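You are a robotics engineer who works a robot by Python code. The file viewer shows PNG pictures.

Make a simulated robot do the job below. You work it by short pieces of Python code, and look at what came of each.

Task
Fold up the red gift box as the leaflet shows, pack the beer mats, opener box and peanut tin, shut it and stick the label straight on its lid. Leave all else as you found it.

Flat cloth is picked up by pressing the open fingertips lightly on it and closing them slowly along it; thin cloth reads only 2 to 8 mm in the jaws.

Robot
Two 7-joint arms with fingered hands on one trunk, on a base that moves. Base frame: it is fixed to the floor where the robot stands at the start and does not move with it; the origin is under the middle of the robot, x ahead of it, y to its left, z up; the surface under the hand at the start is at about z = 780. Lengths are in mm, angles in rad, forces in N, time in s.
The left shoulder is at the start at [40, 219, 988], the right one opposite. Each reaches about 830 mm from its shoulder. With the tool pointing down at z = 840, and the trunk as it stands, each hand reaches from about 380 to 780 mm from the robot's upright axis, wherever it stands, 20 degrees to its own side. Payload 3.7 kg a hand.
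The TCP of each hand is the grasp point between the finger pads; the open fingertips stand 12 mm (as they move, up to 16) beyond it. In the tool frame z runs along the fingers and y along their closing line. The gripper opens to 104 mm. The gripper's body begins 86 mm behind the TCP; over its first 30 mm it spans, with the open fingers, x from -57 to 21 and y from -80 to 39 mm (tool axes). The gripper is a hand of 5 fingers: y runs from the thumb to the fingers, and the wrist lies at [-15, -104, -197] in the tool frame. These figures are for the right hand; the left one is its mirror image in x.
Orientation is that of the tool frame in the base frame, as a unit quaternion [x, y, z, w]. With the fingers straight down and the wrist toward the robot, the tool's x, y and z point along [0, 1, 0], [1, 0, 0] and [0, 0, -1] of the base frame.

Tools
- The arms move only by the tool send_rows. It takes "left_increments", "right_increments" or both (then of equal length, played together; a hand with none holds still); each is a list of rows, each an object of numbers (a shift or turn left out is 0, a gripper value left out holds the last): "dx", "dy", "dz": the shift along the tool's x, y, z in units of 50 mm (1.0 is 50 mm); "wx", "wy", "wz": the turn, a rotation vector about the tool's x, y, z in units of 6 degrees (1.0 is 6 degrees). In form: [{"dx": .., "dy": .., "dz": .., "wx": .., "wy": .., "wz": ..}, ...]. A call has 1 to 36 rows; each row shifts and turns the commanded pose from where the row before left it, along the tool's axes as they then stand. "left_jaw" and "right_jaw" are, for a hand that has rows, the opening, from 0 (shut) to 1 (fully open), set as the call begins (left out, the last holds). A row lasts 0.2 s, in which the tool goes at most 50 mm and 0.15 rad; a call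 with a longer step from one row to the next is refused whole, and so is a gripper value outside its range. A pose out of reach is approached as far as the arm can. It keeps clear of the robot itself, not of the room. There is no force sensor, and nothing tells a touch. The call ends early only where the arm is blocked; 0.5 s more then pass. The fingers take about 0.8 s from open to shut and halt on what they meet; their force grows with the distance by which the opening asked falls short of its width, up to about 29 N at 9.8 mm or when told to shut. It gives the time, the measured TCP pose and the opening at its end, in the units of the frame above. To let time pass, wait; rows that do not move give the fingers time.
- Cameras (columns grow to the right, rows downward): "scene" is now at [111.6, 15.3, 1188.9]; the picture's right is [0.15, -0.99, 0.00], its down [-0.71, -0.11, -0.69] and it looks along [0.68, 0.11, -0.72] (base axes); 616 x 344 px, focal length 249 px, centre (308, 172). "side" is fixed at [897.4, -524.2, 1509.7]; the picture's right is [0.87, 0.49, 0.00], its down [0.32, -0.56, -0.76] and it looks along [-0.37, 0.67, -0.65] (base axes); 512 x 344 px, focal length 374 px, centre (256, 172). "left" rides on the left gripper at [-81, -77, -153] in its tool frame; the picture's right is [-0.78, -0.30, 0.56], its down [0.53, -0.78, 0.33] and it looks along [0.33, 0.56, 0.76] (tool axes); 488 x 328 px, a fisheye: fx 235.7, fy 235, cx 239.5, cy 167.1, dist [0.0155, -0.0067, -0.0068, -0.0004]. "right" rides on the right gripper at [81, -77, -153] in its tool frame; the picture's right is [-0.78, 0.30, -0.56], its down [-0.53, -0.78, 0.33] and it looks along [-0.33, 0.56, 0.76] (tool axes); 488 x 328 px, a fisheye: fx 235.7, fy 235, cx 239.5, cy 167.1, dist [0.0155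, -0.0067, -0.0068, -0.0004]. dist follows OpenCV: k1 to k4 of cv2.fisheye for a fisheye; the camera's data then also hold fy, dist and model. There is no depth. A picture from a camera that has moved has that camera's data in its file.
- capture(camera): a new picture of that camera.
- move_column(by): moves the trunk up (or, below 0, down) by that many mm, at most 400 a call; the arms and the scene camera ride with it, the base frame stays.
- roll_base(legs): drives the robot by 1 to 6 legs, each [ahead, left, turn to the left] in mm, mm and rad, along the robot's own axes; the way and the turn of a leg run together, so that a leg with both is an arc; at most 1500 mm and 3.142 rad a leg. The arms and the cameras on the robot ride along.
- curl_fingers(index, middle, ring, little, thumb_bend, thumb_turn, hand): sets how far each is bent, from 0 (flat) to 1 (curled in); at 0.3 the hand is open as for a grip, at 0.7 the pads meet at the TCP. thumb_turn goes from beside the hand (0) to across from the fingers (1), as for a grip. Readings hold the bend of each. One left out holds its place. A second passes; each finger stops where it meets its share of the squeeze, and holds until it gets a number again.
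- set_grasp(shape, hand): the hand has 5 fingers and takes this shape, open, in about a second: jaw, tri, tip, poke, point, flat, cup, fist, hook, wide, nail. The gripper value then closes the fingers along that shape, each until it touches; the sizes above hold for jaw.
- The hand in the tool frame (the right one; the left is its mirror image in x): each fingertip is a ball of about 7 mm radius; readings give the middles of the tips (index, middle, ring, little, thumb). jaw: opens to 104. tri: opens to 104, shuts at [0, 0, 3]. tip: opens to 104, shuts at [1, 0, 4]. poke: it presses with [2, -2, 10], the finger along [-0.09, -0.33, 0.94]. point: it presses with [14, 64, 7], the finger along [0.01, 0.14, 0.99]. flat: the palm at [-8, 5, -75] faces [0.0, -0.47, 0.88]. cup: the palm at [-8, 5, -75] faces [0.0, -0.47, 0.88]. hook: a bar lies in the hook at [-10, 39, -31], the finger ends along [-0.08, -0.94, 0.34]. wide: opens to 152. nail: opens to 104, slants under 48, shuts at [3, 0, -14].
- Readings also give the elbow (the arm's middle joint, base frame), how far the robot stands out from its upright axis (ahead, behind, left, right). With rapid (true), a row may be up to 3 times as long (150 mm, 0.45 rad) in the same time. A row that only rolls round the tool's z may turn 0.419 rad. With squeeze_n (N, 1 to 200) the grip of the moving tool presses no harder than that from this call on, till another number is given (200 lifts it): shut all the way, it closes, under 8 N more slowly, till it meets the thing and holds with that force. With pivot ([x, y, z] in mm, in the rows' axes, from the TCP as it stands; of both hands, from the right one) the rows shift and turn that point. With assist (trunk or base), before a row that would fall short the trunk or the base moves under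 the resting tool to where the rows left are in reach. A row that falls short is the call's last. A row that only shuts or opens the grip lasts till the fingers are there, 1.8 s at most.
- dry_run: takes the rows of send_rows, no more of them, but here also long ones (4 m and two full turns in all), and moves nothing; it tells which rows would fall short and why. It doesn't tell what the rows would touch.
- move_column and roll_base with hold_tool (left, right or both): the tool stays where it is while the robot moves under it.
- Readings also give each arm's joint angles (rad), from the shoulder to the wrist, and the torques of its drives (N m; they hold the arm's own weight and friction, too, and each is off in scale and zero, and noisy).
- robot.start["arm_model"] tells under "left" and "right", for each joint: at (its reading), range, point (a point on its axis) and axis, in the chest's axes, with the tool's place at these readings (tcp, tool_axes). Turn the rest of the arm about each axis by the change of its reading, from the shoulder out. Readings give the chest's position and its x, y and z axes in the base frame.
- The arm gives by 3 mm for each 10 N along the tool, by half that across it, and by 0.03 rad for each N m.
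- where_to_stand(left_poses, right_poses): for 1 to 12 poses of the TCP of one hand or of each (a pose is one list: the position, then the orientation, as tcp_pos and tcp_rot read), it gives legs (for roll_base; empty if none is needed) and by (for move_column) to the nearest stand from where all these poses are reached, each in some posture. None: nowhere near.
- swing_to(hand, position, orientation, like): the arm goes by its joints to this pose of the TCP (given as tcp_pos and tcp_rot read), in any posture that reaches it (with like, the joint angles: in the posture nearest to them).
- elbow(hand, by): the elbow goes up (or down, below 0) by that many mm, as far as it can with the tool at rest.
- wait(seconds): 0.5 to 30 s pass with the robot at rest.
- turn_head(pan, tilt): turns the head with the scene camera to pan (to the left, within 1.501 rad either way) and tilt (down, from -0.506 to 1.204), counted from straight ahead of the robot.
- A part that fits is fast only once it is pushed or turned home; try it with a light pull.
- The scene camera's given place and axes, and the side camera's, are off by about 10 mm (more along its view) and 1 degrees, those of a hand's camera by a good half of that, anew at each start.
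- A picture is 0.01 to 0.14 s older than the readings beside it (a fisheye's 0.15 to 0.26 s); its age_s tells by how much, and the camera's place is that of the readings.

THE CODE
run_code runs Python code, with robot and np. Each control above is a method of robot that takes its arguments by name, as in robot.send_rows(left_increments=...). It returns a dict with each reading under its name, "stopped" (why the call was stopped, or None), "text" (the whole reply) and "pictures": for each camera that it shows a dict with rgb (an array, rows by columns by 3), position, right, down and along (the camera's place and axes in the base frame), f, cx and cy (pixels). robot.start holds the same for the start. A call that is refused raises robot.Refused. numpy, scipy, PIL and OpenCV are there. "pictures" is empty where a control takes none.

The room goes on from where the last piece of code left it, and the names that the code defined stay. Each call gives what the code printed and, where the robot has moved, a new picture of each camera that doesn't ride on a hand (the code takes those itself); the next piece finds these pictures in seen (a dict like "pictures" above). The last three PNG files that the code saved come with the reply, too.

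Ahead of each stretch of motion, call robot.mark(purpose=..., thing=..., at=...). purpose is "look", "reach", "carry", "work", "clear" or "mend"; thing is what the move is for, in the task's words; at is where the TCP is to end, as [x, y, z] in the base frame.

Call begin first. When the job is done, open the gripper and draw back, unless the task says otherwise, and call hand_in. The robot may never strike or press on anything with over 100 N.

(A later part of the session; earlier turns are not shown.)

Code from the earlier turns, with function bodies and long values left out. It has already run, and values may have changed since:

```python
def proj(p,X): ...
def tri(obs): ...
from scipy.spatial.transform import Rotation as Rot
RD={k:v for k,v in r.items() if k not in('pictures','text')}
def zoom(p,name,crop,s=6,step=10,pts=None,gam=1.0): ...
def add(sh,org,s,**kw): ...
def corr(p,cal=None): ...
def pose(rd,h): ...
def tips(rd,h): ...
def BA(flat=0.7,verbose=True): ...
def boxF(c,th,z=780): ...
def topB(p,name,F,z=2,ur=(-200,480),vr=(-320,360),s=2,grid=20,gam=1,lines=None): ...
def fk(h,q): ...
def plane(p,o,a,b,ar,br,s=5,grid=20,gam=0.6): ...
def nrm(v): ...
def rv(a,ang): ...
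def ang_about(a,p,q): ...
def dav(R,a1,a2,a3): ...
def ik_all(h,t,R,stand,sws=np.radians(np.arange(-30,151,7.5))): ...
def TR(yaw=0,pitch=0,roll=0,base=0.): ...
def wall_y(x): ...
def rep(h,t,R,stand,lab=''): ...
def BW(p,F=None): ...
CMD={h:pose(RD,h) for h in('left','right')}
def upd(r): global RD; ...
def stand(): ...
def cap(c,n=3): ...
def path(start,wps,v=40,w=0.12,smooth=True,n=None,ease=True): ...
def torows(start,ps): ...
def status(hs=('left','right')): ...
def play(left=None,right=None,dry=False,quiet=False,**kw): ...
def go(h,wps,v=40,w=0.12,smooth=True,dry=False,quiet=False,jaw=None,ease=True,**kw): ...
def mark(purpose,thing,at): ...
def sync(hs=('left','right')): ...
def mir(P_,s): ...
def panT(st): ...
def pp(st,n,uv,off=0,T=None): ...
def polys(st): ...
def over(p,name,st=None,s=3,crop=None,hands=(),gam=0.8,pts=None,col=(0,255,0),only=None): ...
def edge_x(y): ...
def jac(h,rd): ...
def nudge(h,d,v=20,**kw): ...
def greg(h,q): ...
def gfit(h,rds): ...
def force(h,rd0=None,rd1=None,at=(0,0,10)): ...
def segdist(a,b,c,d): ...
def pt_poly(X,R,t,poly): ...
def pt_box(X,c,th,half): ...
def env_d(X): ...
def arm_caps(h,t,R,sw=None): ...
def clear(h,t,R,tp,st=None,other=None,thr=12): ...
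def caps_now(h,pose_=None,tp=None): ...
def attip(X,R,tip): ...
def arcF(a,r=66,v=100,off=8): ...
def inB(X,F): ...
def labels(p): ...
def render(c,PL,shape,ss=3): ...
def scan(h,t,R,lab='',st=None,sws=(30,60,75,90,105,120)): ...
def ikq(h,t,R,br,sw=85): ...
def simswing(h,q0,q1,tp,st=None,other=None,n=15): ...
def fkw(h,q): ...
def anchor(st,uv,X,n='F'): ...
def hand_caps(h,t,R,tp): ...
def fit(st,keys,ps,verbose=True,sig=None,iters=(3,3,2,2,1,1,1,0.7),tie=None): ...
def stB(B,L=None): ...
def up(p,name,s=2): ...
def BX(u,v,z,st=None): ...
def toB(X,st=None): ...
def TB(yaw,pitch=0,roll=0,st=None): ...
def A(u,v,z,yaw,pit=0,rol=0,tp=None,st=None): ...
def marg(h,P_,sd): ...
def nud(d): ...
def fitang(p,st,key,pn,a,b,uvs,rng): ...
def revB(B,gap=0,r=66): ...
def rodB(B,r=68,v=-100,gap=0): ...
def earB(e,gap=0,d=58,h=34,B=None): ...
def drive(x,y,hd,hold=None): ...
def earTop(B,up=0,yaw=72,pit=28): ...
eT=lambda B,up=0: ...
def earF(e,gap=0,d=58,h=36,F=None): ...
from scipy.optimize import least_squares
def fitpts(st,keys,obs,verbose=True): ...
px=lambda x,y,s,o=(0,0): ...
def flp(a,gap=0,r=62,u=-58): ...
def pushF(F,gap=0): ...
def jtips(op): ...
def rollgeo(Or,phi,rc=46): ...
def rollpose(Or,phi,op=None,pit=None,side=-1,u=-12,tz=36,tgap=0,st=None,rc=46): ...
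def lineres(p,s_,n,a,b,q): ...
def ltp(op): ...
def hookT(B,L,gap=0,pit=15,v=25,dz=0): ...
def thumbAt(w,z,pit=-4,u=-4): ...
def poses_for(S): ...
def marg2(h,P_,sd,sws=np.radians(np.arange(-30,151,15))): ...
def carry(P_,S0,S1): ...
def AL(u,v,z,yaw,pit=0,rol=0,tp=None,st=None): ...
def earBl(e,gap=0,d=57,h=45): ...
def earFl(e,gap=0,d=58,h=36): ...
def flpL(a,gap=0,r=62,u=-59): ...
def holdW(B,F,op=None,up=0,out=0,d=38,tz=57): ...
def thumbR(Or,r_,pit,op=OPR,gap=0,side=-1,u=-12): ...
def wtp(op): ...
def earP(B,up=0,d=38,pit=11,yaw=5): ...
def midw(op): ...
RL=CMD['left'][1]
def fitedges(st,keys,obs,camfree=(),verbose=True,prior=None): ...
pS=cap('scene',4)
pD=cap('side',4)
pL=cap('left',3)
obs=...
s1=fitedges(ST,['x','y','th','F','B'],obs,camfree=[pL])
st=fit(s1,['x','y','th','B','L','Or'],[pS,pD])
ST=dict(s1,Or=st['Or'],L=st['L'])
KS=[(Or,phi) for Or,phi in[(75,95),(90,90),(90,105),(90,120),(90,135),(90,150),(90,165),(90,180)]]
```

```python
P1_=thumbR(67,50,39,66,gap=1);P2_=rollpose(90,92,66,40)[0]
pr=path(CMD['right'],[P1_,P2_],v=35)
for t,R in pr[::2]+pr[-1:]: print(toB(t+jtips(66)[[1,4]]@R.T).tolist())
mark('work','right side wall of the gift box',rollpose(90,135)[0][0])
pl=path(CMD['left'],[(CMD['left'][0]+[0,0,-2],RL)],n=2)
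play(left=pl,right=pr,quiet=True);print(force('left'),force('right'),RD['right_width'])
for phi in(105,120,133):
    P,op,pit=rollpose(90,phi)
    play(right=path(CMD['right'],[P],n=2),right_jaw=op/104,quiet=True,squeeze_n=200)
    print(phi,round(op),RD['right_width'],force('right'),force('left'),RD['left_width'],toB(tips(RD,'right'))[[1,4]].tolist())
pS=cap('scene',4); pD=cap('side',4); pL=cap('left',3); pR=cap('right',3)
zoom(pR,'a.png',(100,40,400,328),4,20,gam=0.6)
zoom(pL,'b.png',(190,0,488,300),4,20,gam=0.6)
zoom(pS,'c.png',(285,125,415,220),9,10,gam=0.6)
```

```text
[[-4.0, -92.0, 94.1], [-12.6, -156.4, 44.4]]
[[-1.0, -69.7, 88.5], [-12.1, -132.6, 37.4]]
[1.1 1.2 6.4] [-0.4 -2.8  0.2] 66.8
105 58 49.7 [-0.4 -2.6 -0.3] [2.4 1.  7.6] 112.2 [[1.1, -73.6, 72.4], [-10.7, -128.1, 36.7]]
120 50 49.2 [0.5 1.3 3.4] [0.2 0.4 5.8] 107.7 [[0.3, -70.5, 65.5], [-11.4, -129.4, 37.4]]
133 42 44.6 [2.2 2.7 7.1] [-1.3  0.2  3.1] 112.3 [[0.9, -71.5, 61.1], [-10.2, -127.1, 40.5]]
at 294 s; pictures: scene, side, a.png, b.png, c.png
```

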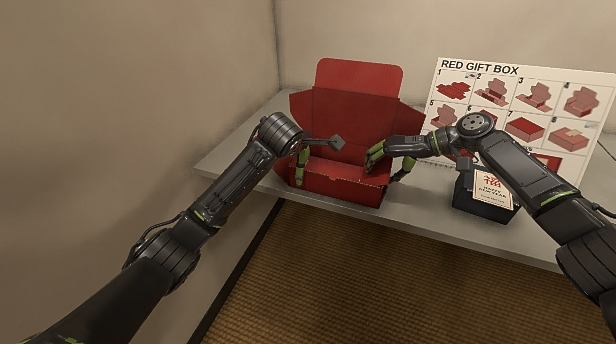

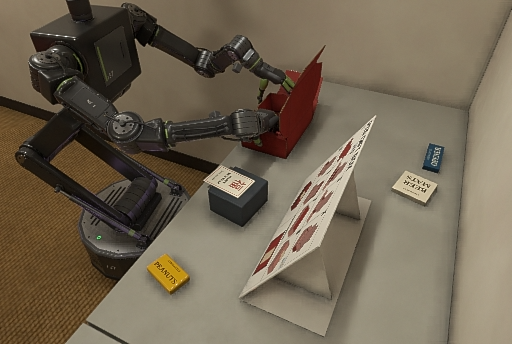

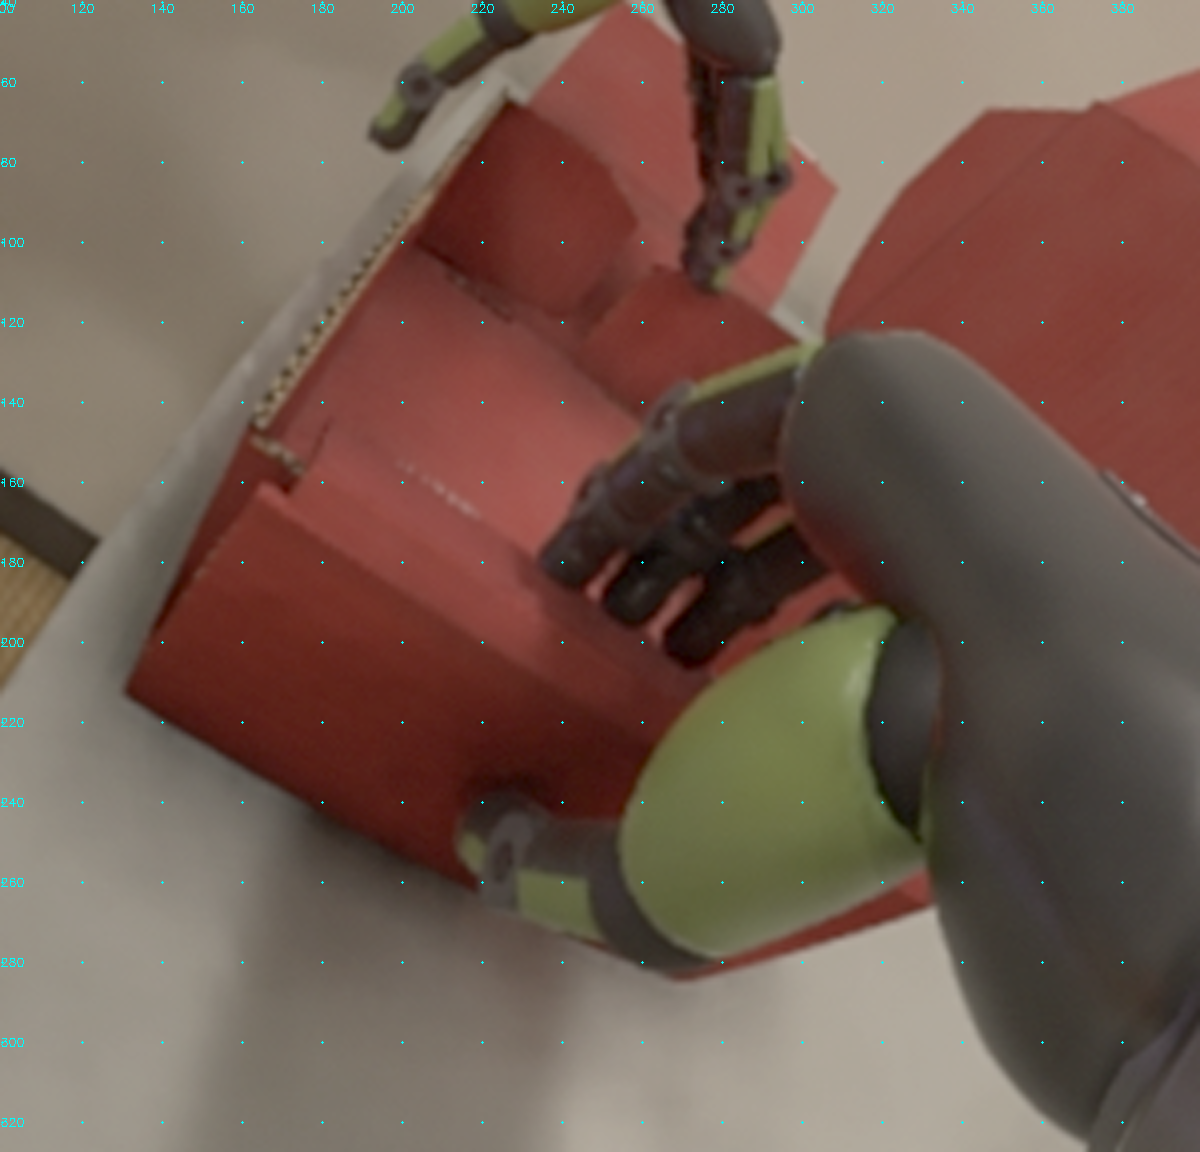

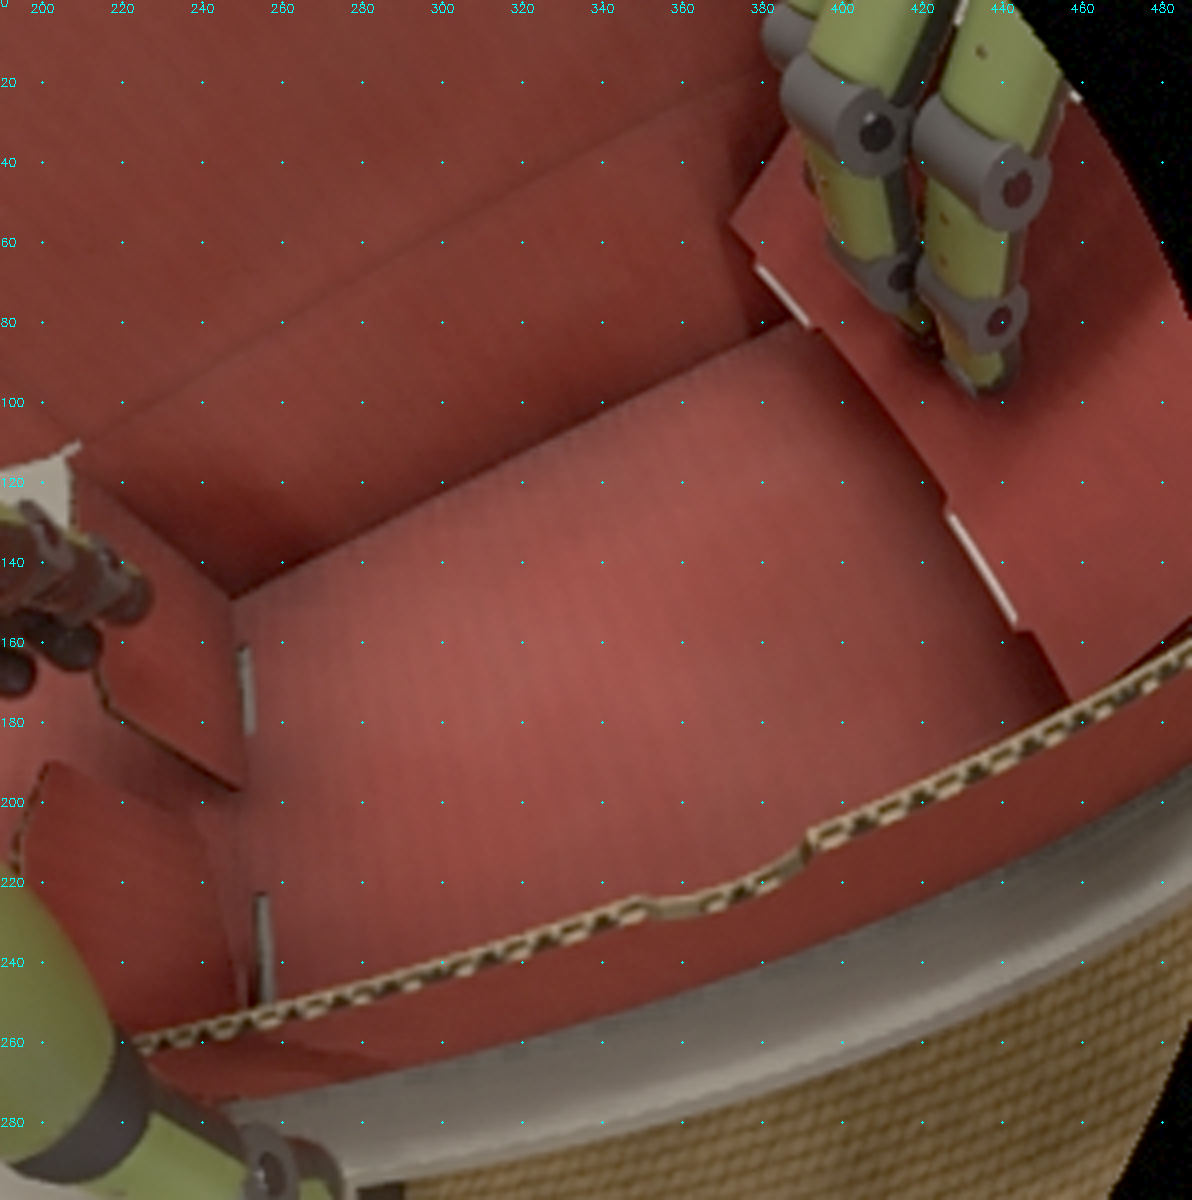

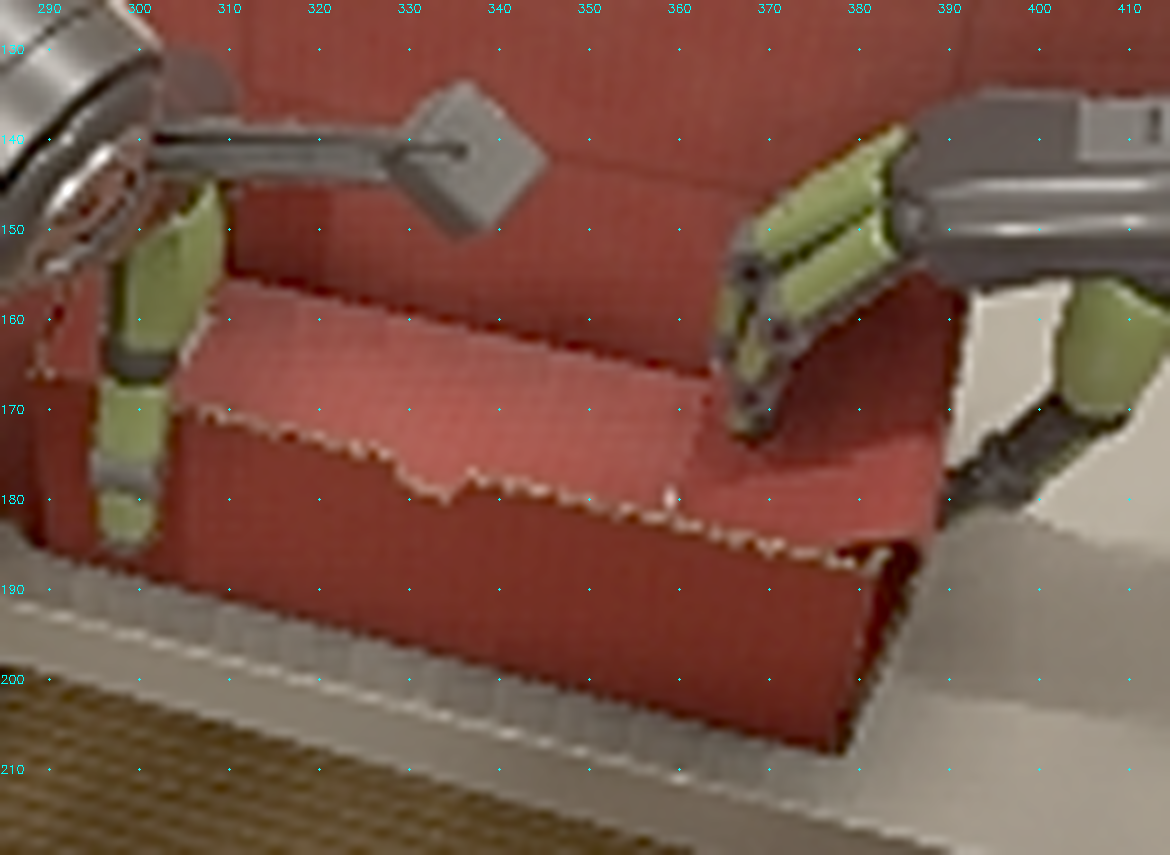

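```python
obs=[(pL,'F',(-153,-117),(-153,117),0,[(226,261.5),(290,245),(348,226),(395,208),(440,187),(486,161.5)]),
(pL,'bot',(-77.5,-117),(-77.5,117),-1,[(260,274.5),(360,250),(440,219),(486,194)]),
(pL,'bot',(75.2,-117),(75.2,117),1.3,[(260,143),(330,109),(385,82)]),
(pL,'bot',(75.2,115.7),None,1.3,(247.7,149)),
(pL,'bot',(56,114.5),None,1.3,(250.3,161)),(pL,'bot',(25,114.5),None,1.3,(252,183)),(pL,'bot',(-25,114.5),None,1.3,(255,222.5)),
(pL,'B',(153,-117),(153,117),1.3,[(220,104),(300,57),(370,21)]),
(pS,'F',(-153,-117),(-153,117),0,[(306,170),(326,174.5),(340,177.5),(360,182),(380,187)]),
(pS,'bot',(-77.5,-117),(-77.5,117),-1,[(292,186.3),(340,198.3),(376,207.7)]),
(pS,'bot',(75.2,-117),(75.2,117),1.3,[(312,155.3),(340,161.2),(362,166)]),
(pS,'F',(-76.5,-118),(-153,-118),0,[(381.5,189),(378,205)]),(pS,'F',(-76.5,118),(-153,118),0,[(288,170),(289,183)]),
(pL,'Ir',(71,-279),None,0,(372,55)),(pL,'Ir',(25,-282),None,0,(391.5,81)),(pL,'Ir',(-25,-282),None,0,(427,128)),(pL,'Ir',(-54,-282),None,0,(443.5,155.5)),
(pR,'Or',(-76.5,-120.3),None,-1.3,(131,212)),(pR,'Or',(-76.5,-198),None,-1.3,(164.5,161)),(pR,'Or',(76.5,-120.3),None,-1.3,(271,284.5)),
(pR,'Ir',(-74,-204),None,-1.3,(175,157.5)),(pR,'Ir',(-71,-279),None,-1.3,(182,145)),(pR,'F',(-153,-117),None,0,(163,147)),(pR,'F',(-153,117),None,0,(226,63))]
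s1=fitedges(dict(ST,Or=86,Sr=50,Ir=75),['x','y','th','F','B','Or','Sr','Ir'],obs,camfree=[pL,pR])
print(toB(tips(RD,'left'),s1).tolist());print(toB(tips(RD,'right'),s1).tolist())
over(pR,'a.png',s1,4,(100,40,400,328),gam=0.6,only=['F','eFr','eFl','eBl','Or','Sr','Ir'])
over(pL,'b.png',s1,4,(190,0,488,300),gam=0.6,only=['F','B','bot','eFl','eBl','Ir'])
```

```text
{'x': 452.5, 'y': 427.6, 'th': 3.3, 'F': 85.7, 'B': 88.7, 'Or': 86.0, 'Sr': -12.4, 'Ir': 137.2} [-0.1 -0.2 -0.4  0.7 -1.6  0.8 -0.   0.9 -0.1  4.2  0.6  1.2] res [-1.5 -0.7  0.   0.2  0.9  1.1 -0.4 -1.2 -1.6 -1.3  1.  -0.2 -0.4  0.4
  1.3 -0.6  0.8 -0.8  0.1 -1.   1.3  1.3 -0.4 -0.8 -0.3 -0.1  0.2  0.4
  0.1  0.4  0.8  0.8  0.1  0.3  0.2  0.2  0.9 -0.2 -0.8  0.6 -0.7  2.6
  2.1 -1.8 -3.1  1.6  1.9 -0.2  2.2  1.2  0.5 -1.6 -0.2 -0.3 -1.3  0.4
 -1.8  0.   0.8  0.3  0.  -0.2 -0.2 -0.5  0.2 -0.5  0.3 -0.   1.3 -0.2
  1.4  0.2  0.4]
[[14.6, 95.0, 73.1], [11.4, 112.0, 71.5], [8.3, 127.8, 75.7], [-0.7, 142.1, 94.9], [-106.3, 77.7, 49.5]]
[[-14.6, -80.0, 59.5], [2.6, -78.5, 61.0], [18.3, -81.2, 62.2], [34.7, -86.6, 72.1], [-6.4, -134.5, 40.5]]
at 294 s; pictures: a.png, b.png
```

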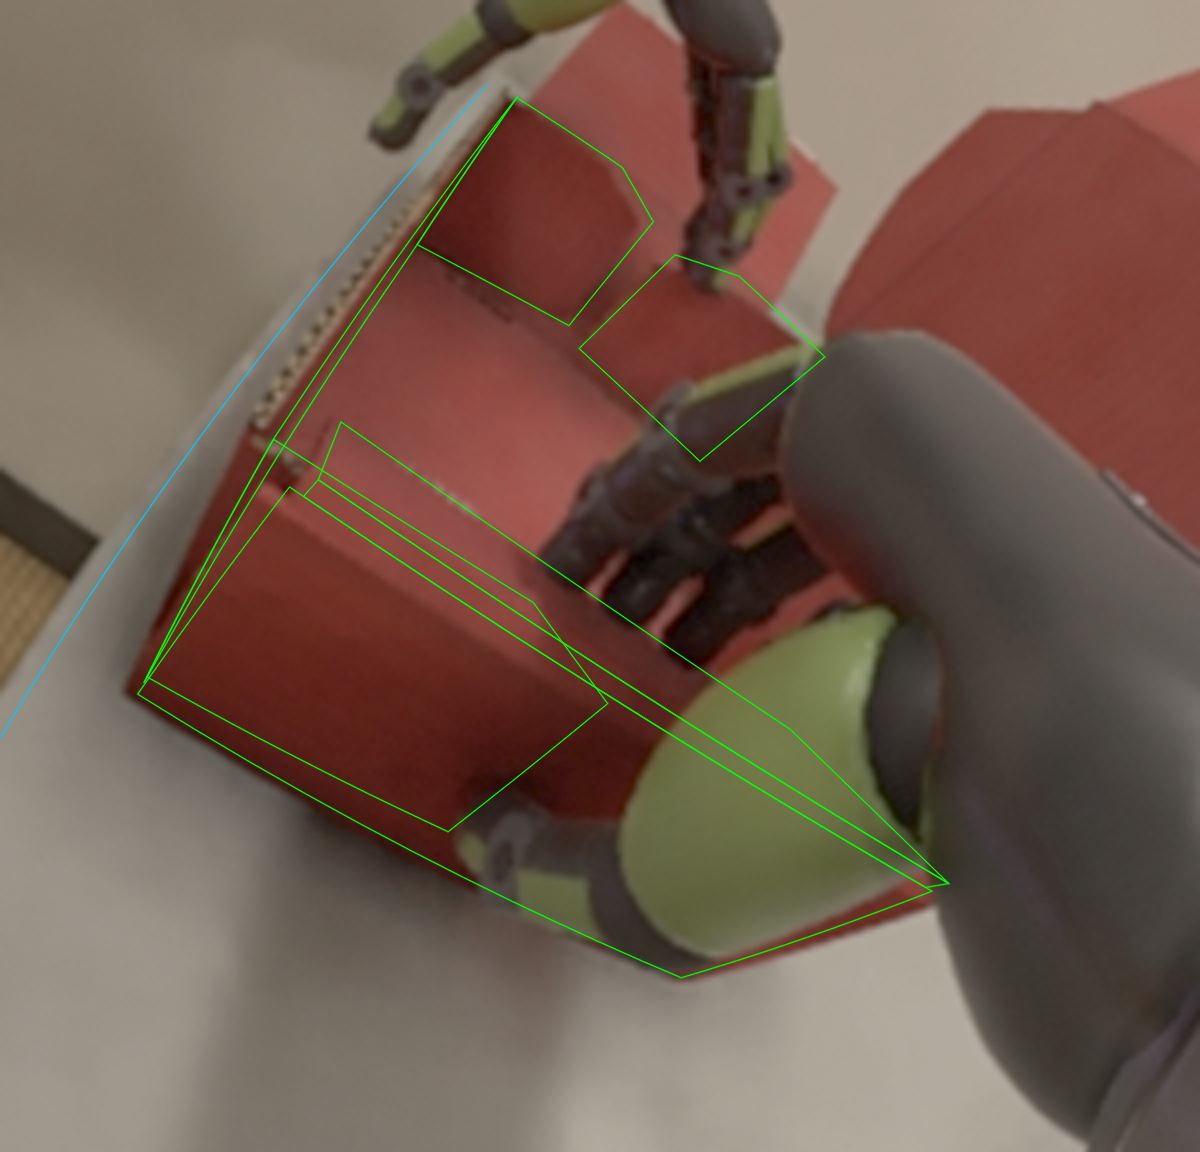

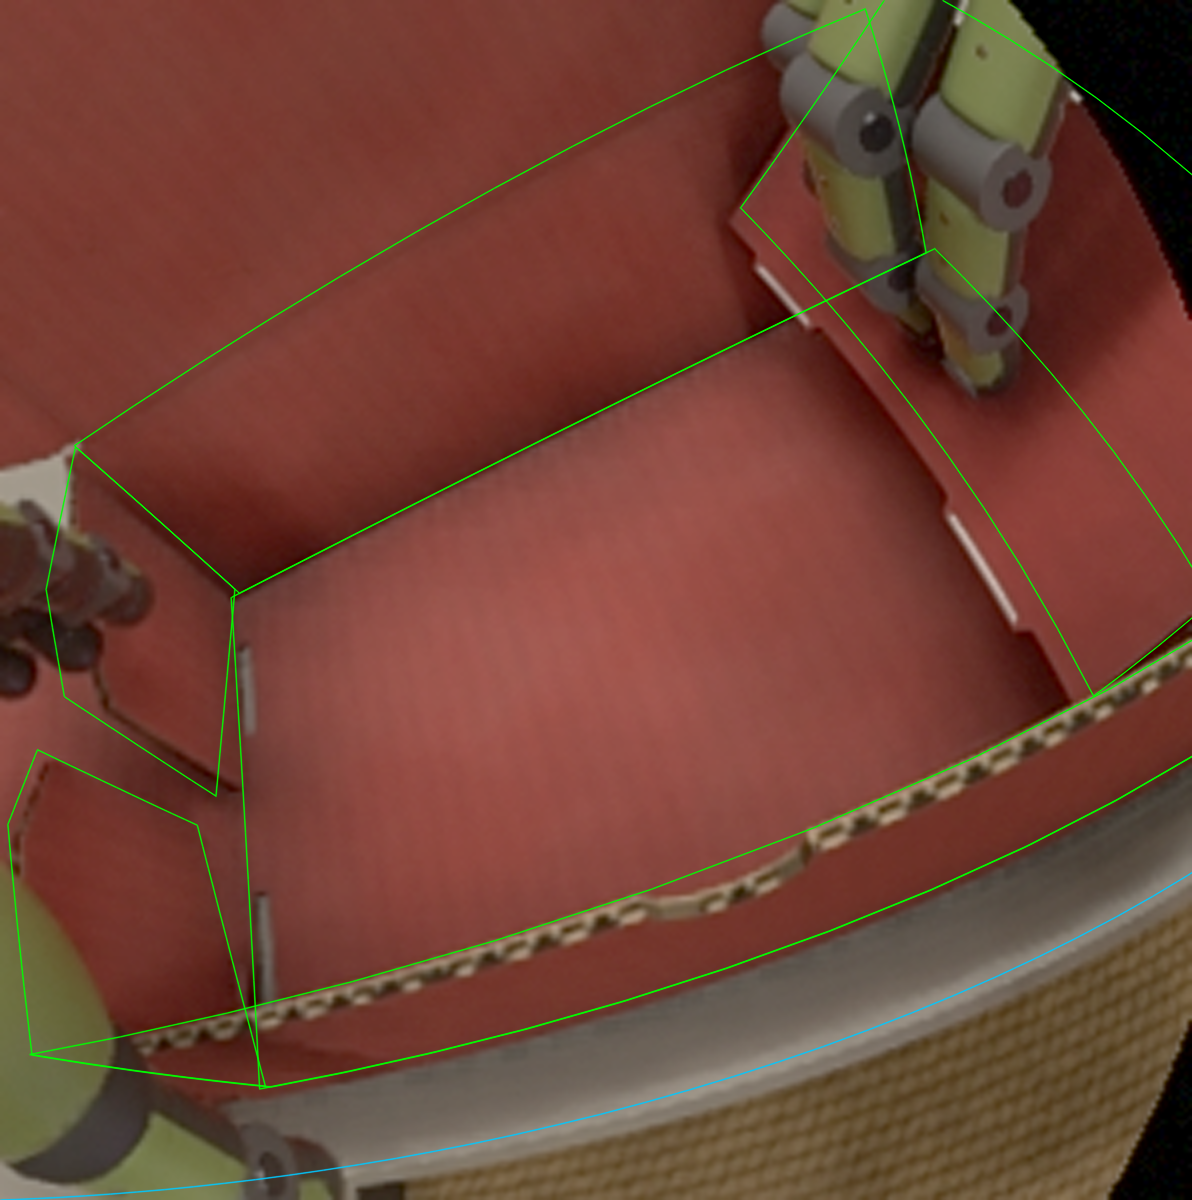

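```python
ST=dict(s1,Sr=45,Ir=80,F=85,B=89.3,eBl=91,eFl=82)
P,op,pit=rollpose(87,119);print(op,pit,P[0]-CMD['right'][0])
ub=panT(ST)['bot'][0][:,0]
play(left=path(CMD['left'],[(CMD['left'][0]+[0,0,-3],RL)],n=2),right=path(CMD['right'],[P],n=2),right_jaw=op/104,quiet=True)
print(RD['right_width'],force('right'),force('left'),RD['left_width'],toB(tips(RD,'left'))[[1,4]].tolist())
mark('work','front wall of the gift box',CMD['left'][0]+ub*8.5)
play(left=path(CMD['left'],[(CMD['left'][0]+ub*8.5+[0,0,2],RL)],n=8,ease=False),left_jaw=88/152,squeeze_n=3,quiet=True)
print(RD['time'],RD['right_width'],force('right'),force('left'),RD['left_width'],toB(tips(RD,'left')).tolist(),np.round(RD['left_fingertips']).tolist())
pS=cap('scene',4); pD=cap('side',4); pL=cap('left',3); pR=cap('right',3)
zoom(pR,'a.png',(100,40,400,328),4,20,gam=0.6)
zoom(pL,'b.png',(190,0,488,300),4,20,gam=0.6)
zoom(pS,'c.png',(285,125,415,220),9,10,gam=0.6)
```

```text
48.23258719308538 30.61268481314135 [-3.29578094  7.17761302  6.45759647]
47.0 [ 0.5 -0.1  0.9] [-0.1 -0.2  0.2] 112.4 [[12.9, 113.0, 69.4], [-106.3, 77.9, 48.3]]
297.1 45.0 [ 0.3 -0.3  1.1] [ 0.2  0.1 -0.4] 86.4 [[14.7, 93.6, 66.7], [10.5, 109.9, 66.9], [7.2, 125.5, 71.3], [-0.4, 139.1, 86.3], [-86.5, 78.5, 48.4]] [[-6.0, 52.0, 4.0], [11.0, 51.0, 4.0], [27.0, 51.0, -1.0], [42.0, 50.0, -16.0], [-1.0, -52.0, 3.0]]
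at 297 s; pictures: scene, side, a.png, b.png, c.png
```

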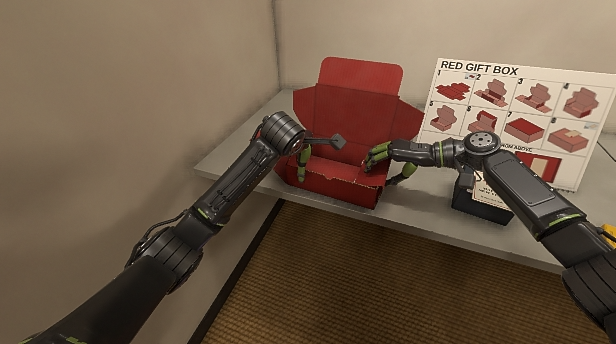

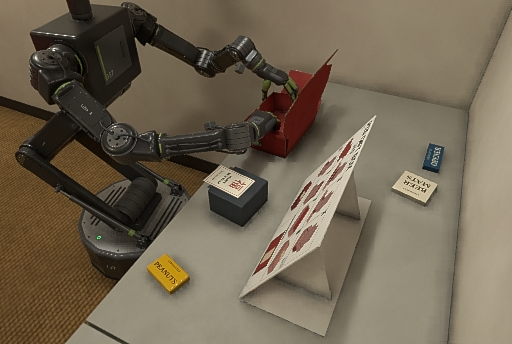

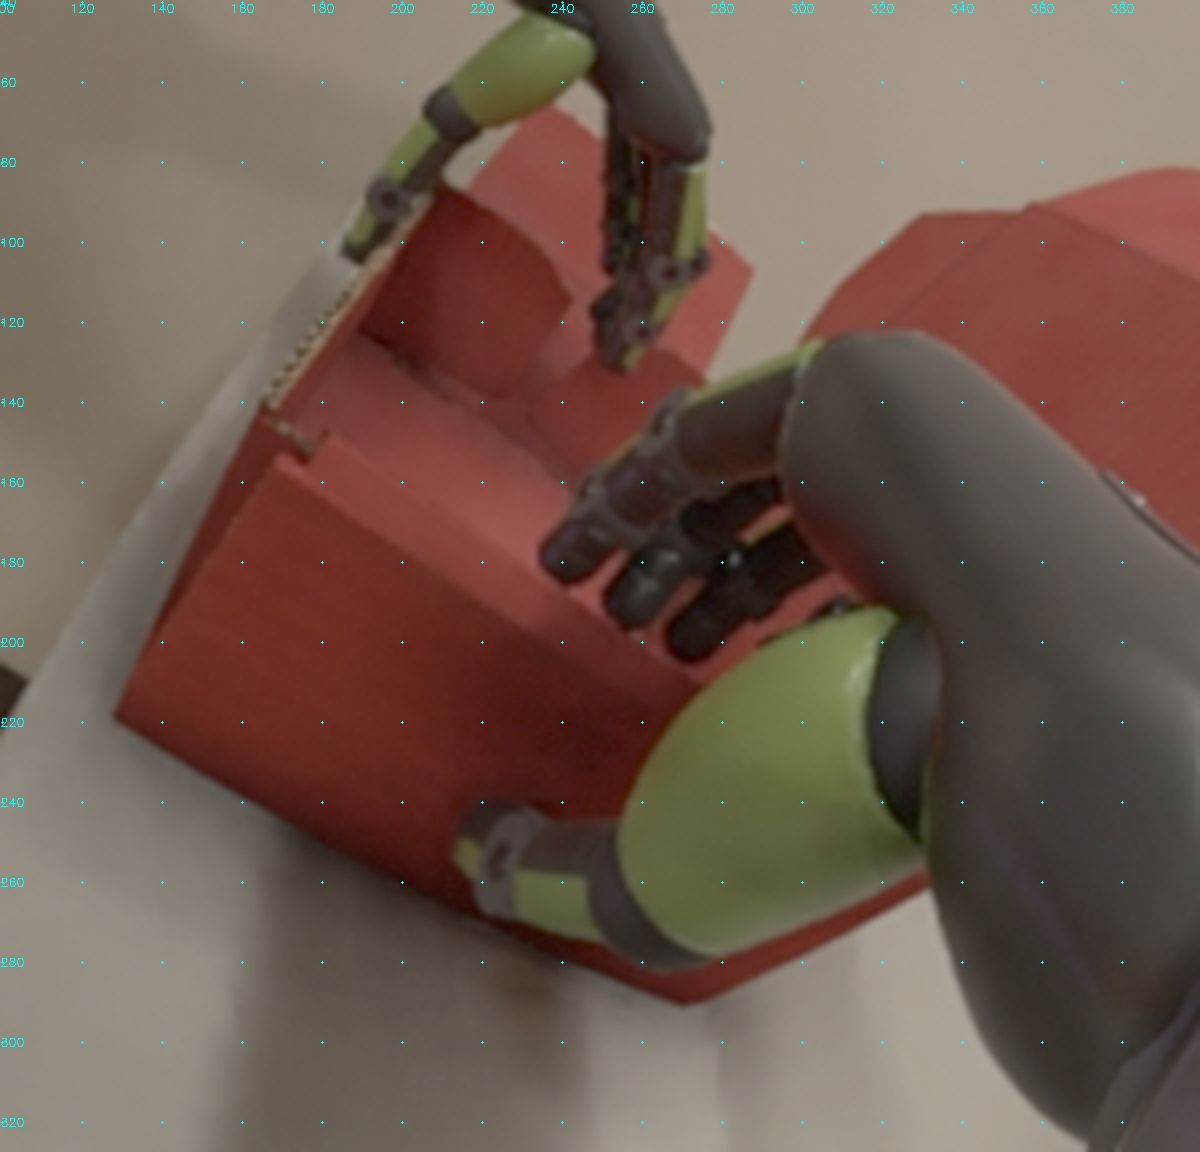

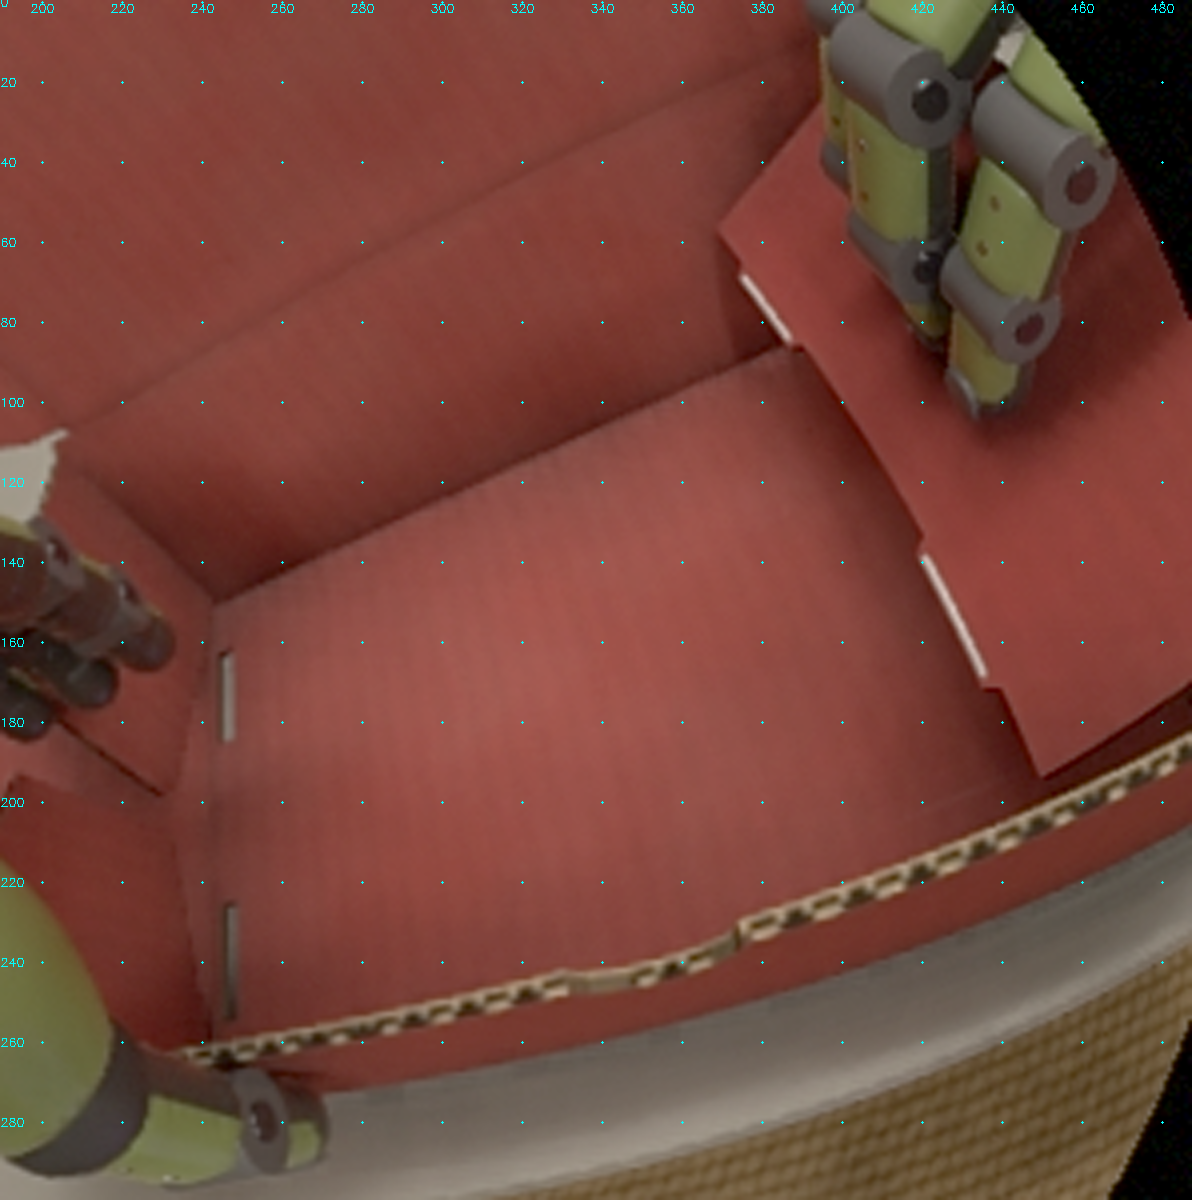

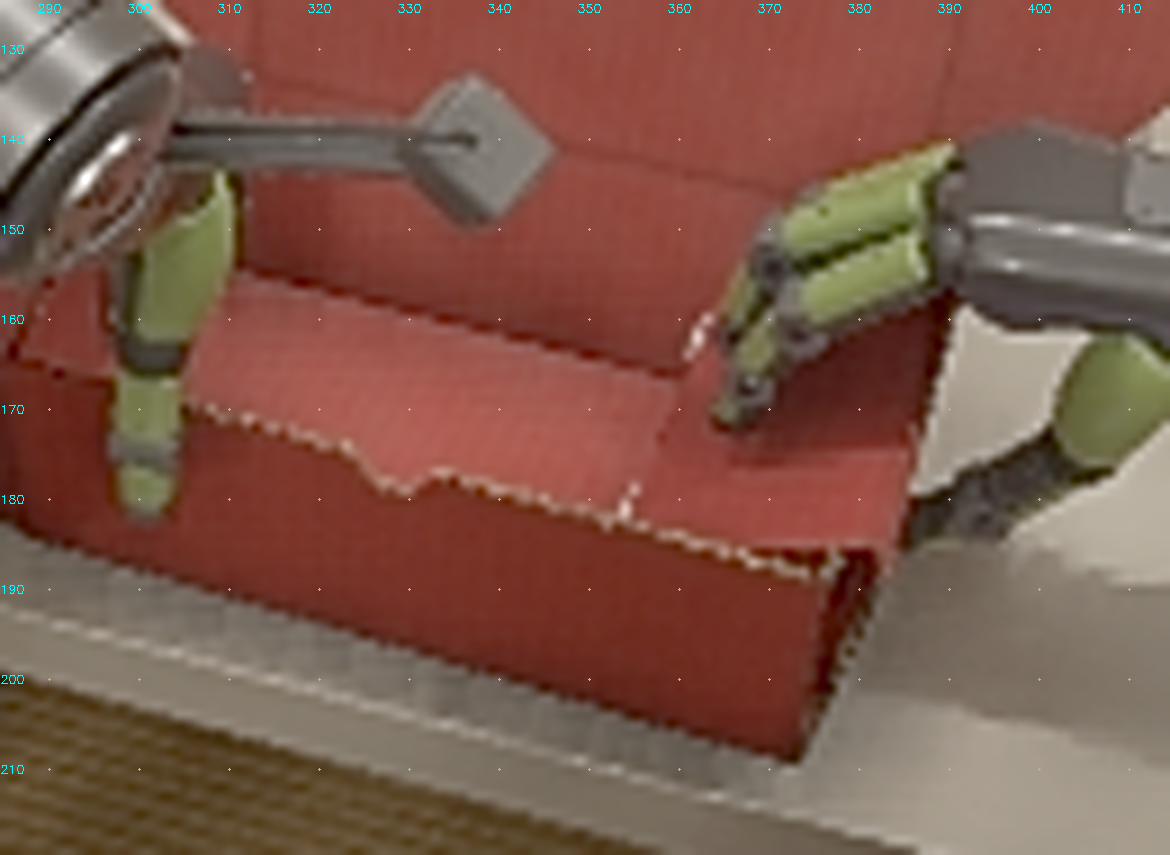

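```python
obs=[(pL,'F',(-153,-117),(-153,117),0,[(238,263),(290,253),(330,245.5),(378,230.5),(440,207),(486,186)]),
(pL,'bot',(-77.5,-117),(-77.5,117),-1,[(280,272),(360,255),(440,228),(486,207)]),
(pL,'bot',(75.2,-117),(75.2,117),1.3,[(260,142.5),(330,111),(385,87)]),
(pL,'bot',(75.2,115.7),None,1.3,(243.5,150.5)),
(pL,'bot',(56,114.5),None,1.3,(246,162.5)),(pL,'bot',(25,114.5),None,1.3,(246.5,185)),(pL,'bot',(-25,114.5),None,1.3,(247.3,225)),(pL,'bot',(-56,114.5),None,1.3,(247.3,255)),
(pL,'B',(153,-117),(153,117),1.3,[(220,99.5),(300,55),(380,16.5)]),
(pS,'F',(-153,-117),(-153,117),0,[(307,169.5),(322,173.5),(335,177),(358,183.7),(374,188.3)]),
(pS,'bot',(-77.5,-117),(-77.5,117),-1,[(290,184),(330,196.3),(371,209)]),
(pS,'bot',(75.2,-117),(75.2,117),1.3,[(313,154.8),(340,161.5),(358,166)]),
(pS,'F',(-76.5,-118),(-153,-118),0,[(376.3,191),(373.3,206)]),
(pL,'Ir',(71,-279),None,0,(369.5,57)),(pL,'Ir',(-71,-279),None,0,(450,193.5)),
(pL,'eBl',(80,190),None,1.3,(230.5,198)),(pL,'eFl',(-80,190),None,1.3,(232,207)),
(pR,'Or',(-76.5,-120.3),None,-1.3,(128.5,218.5)),(pR,'Or',(-76.5,-198),None,-1.3,(169,153)),(pR,'Or',(76.5,-120.3),None,-1.3,(272,291)),
(pR,'F',(-153,-117),None,0,(165.5,141.5)),(pR,'F',(-153,117),None,0,(209,84))]
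s1=fitedges(dict(ST,Sr=55,Ir=65),['x','y','th','F','B','Or','Ir','eBl','eFl'],obs,camfree=[pL,pR])
st=fit(s1,['x','y','th','B','L'],[pS,pD])
print(toB(tips(RD,'left'),s1).tolist());print(toB(tips(RD,'right'),s1).tolist())
over(pR,'a.png',s1,4,(100,40,400,328),gam=0.6,only=['F','eFr','eFl','eBl','Or','Sr','Ir'])
over(pL,'b.png',s1,4,(160,0,488,300),gam=0.6,only=['F','B','bot','eFl','eBl','Ir'])
zoom(pR,'c.png',(150,125,210,185),16,5,gam=0.7)
```

```text
{'x': 455.2, 'y': 431.7, 'th': 0.4, 'F': 84.7, 'B': 83.1, 'Or': 83.0, 'Ir': 67.7, 'eBl': 80.5, 'eFl': 81.2} [-0.8 -0.4 -0.6 -1.1  2.7 -0.   0.4  0.6 -0.4  3.4 -1.1 -1.6] res [-0.1  0.5 -1.2 -0.   0.7 -0.2 -0.1  0.   0.3 -0.4  0.5  0.2 -0.1  1.4
 -0.4 -0.1 -0.5 -0.2 -1.1 -0.4  0.3 -0.  -0.5  0.  -1.1 -0.4  0.1  0.2
  0.3 -0.1 -0.3  0.6  0.3 -0.  -0.1 -0.  -0.  -0.5  0.  -0.7  0.3 -0.
  0.8  0.2  1.1  0.4  0.8 -0.5  0.8  0.4  1.6 -0.7 -0.7  0.1 -1.7  0.8
  0.  -1.1 -0.5 -0.9 -0.4  0.9 -0.   0.6  0.8 -0.5  1.1 -0.4 -0.5]
{'x': 454.2, 'y': 433.9, 'th': 0.7, 'B': 86.5, 'L': -4.2}
[[7.0, 90.2, 66.7], [2.1, 106.3, 66.9], [-2.1, 121.6, 71.3], [-10.4, 134.8, 86.3], [-93.2, 69.9, 48.4]]
[[-17.5, -79.4, 66.8], [0.1, -82.5, 67.1], [15.9, -80.8, 69.3], [32.4, -88.3, 78.7], [-9.9, -133.8, 36.4]]
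at 297 s; pictures: a.png, b.png, c.png
```

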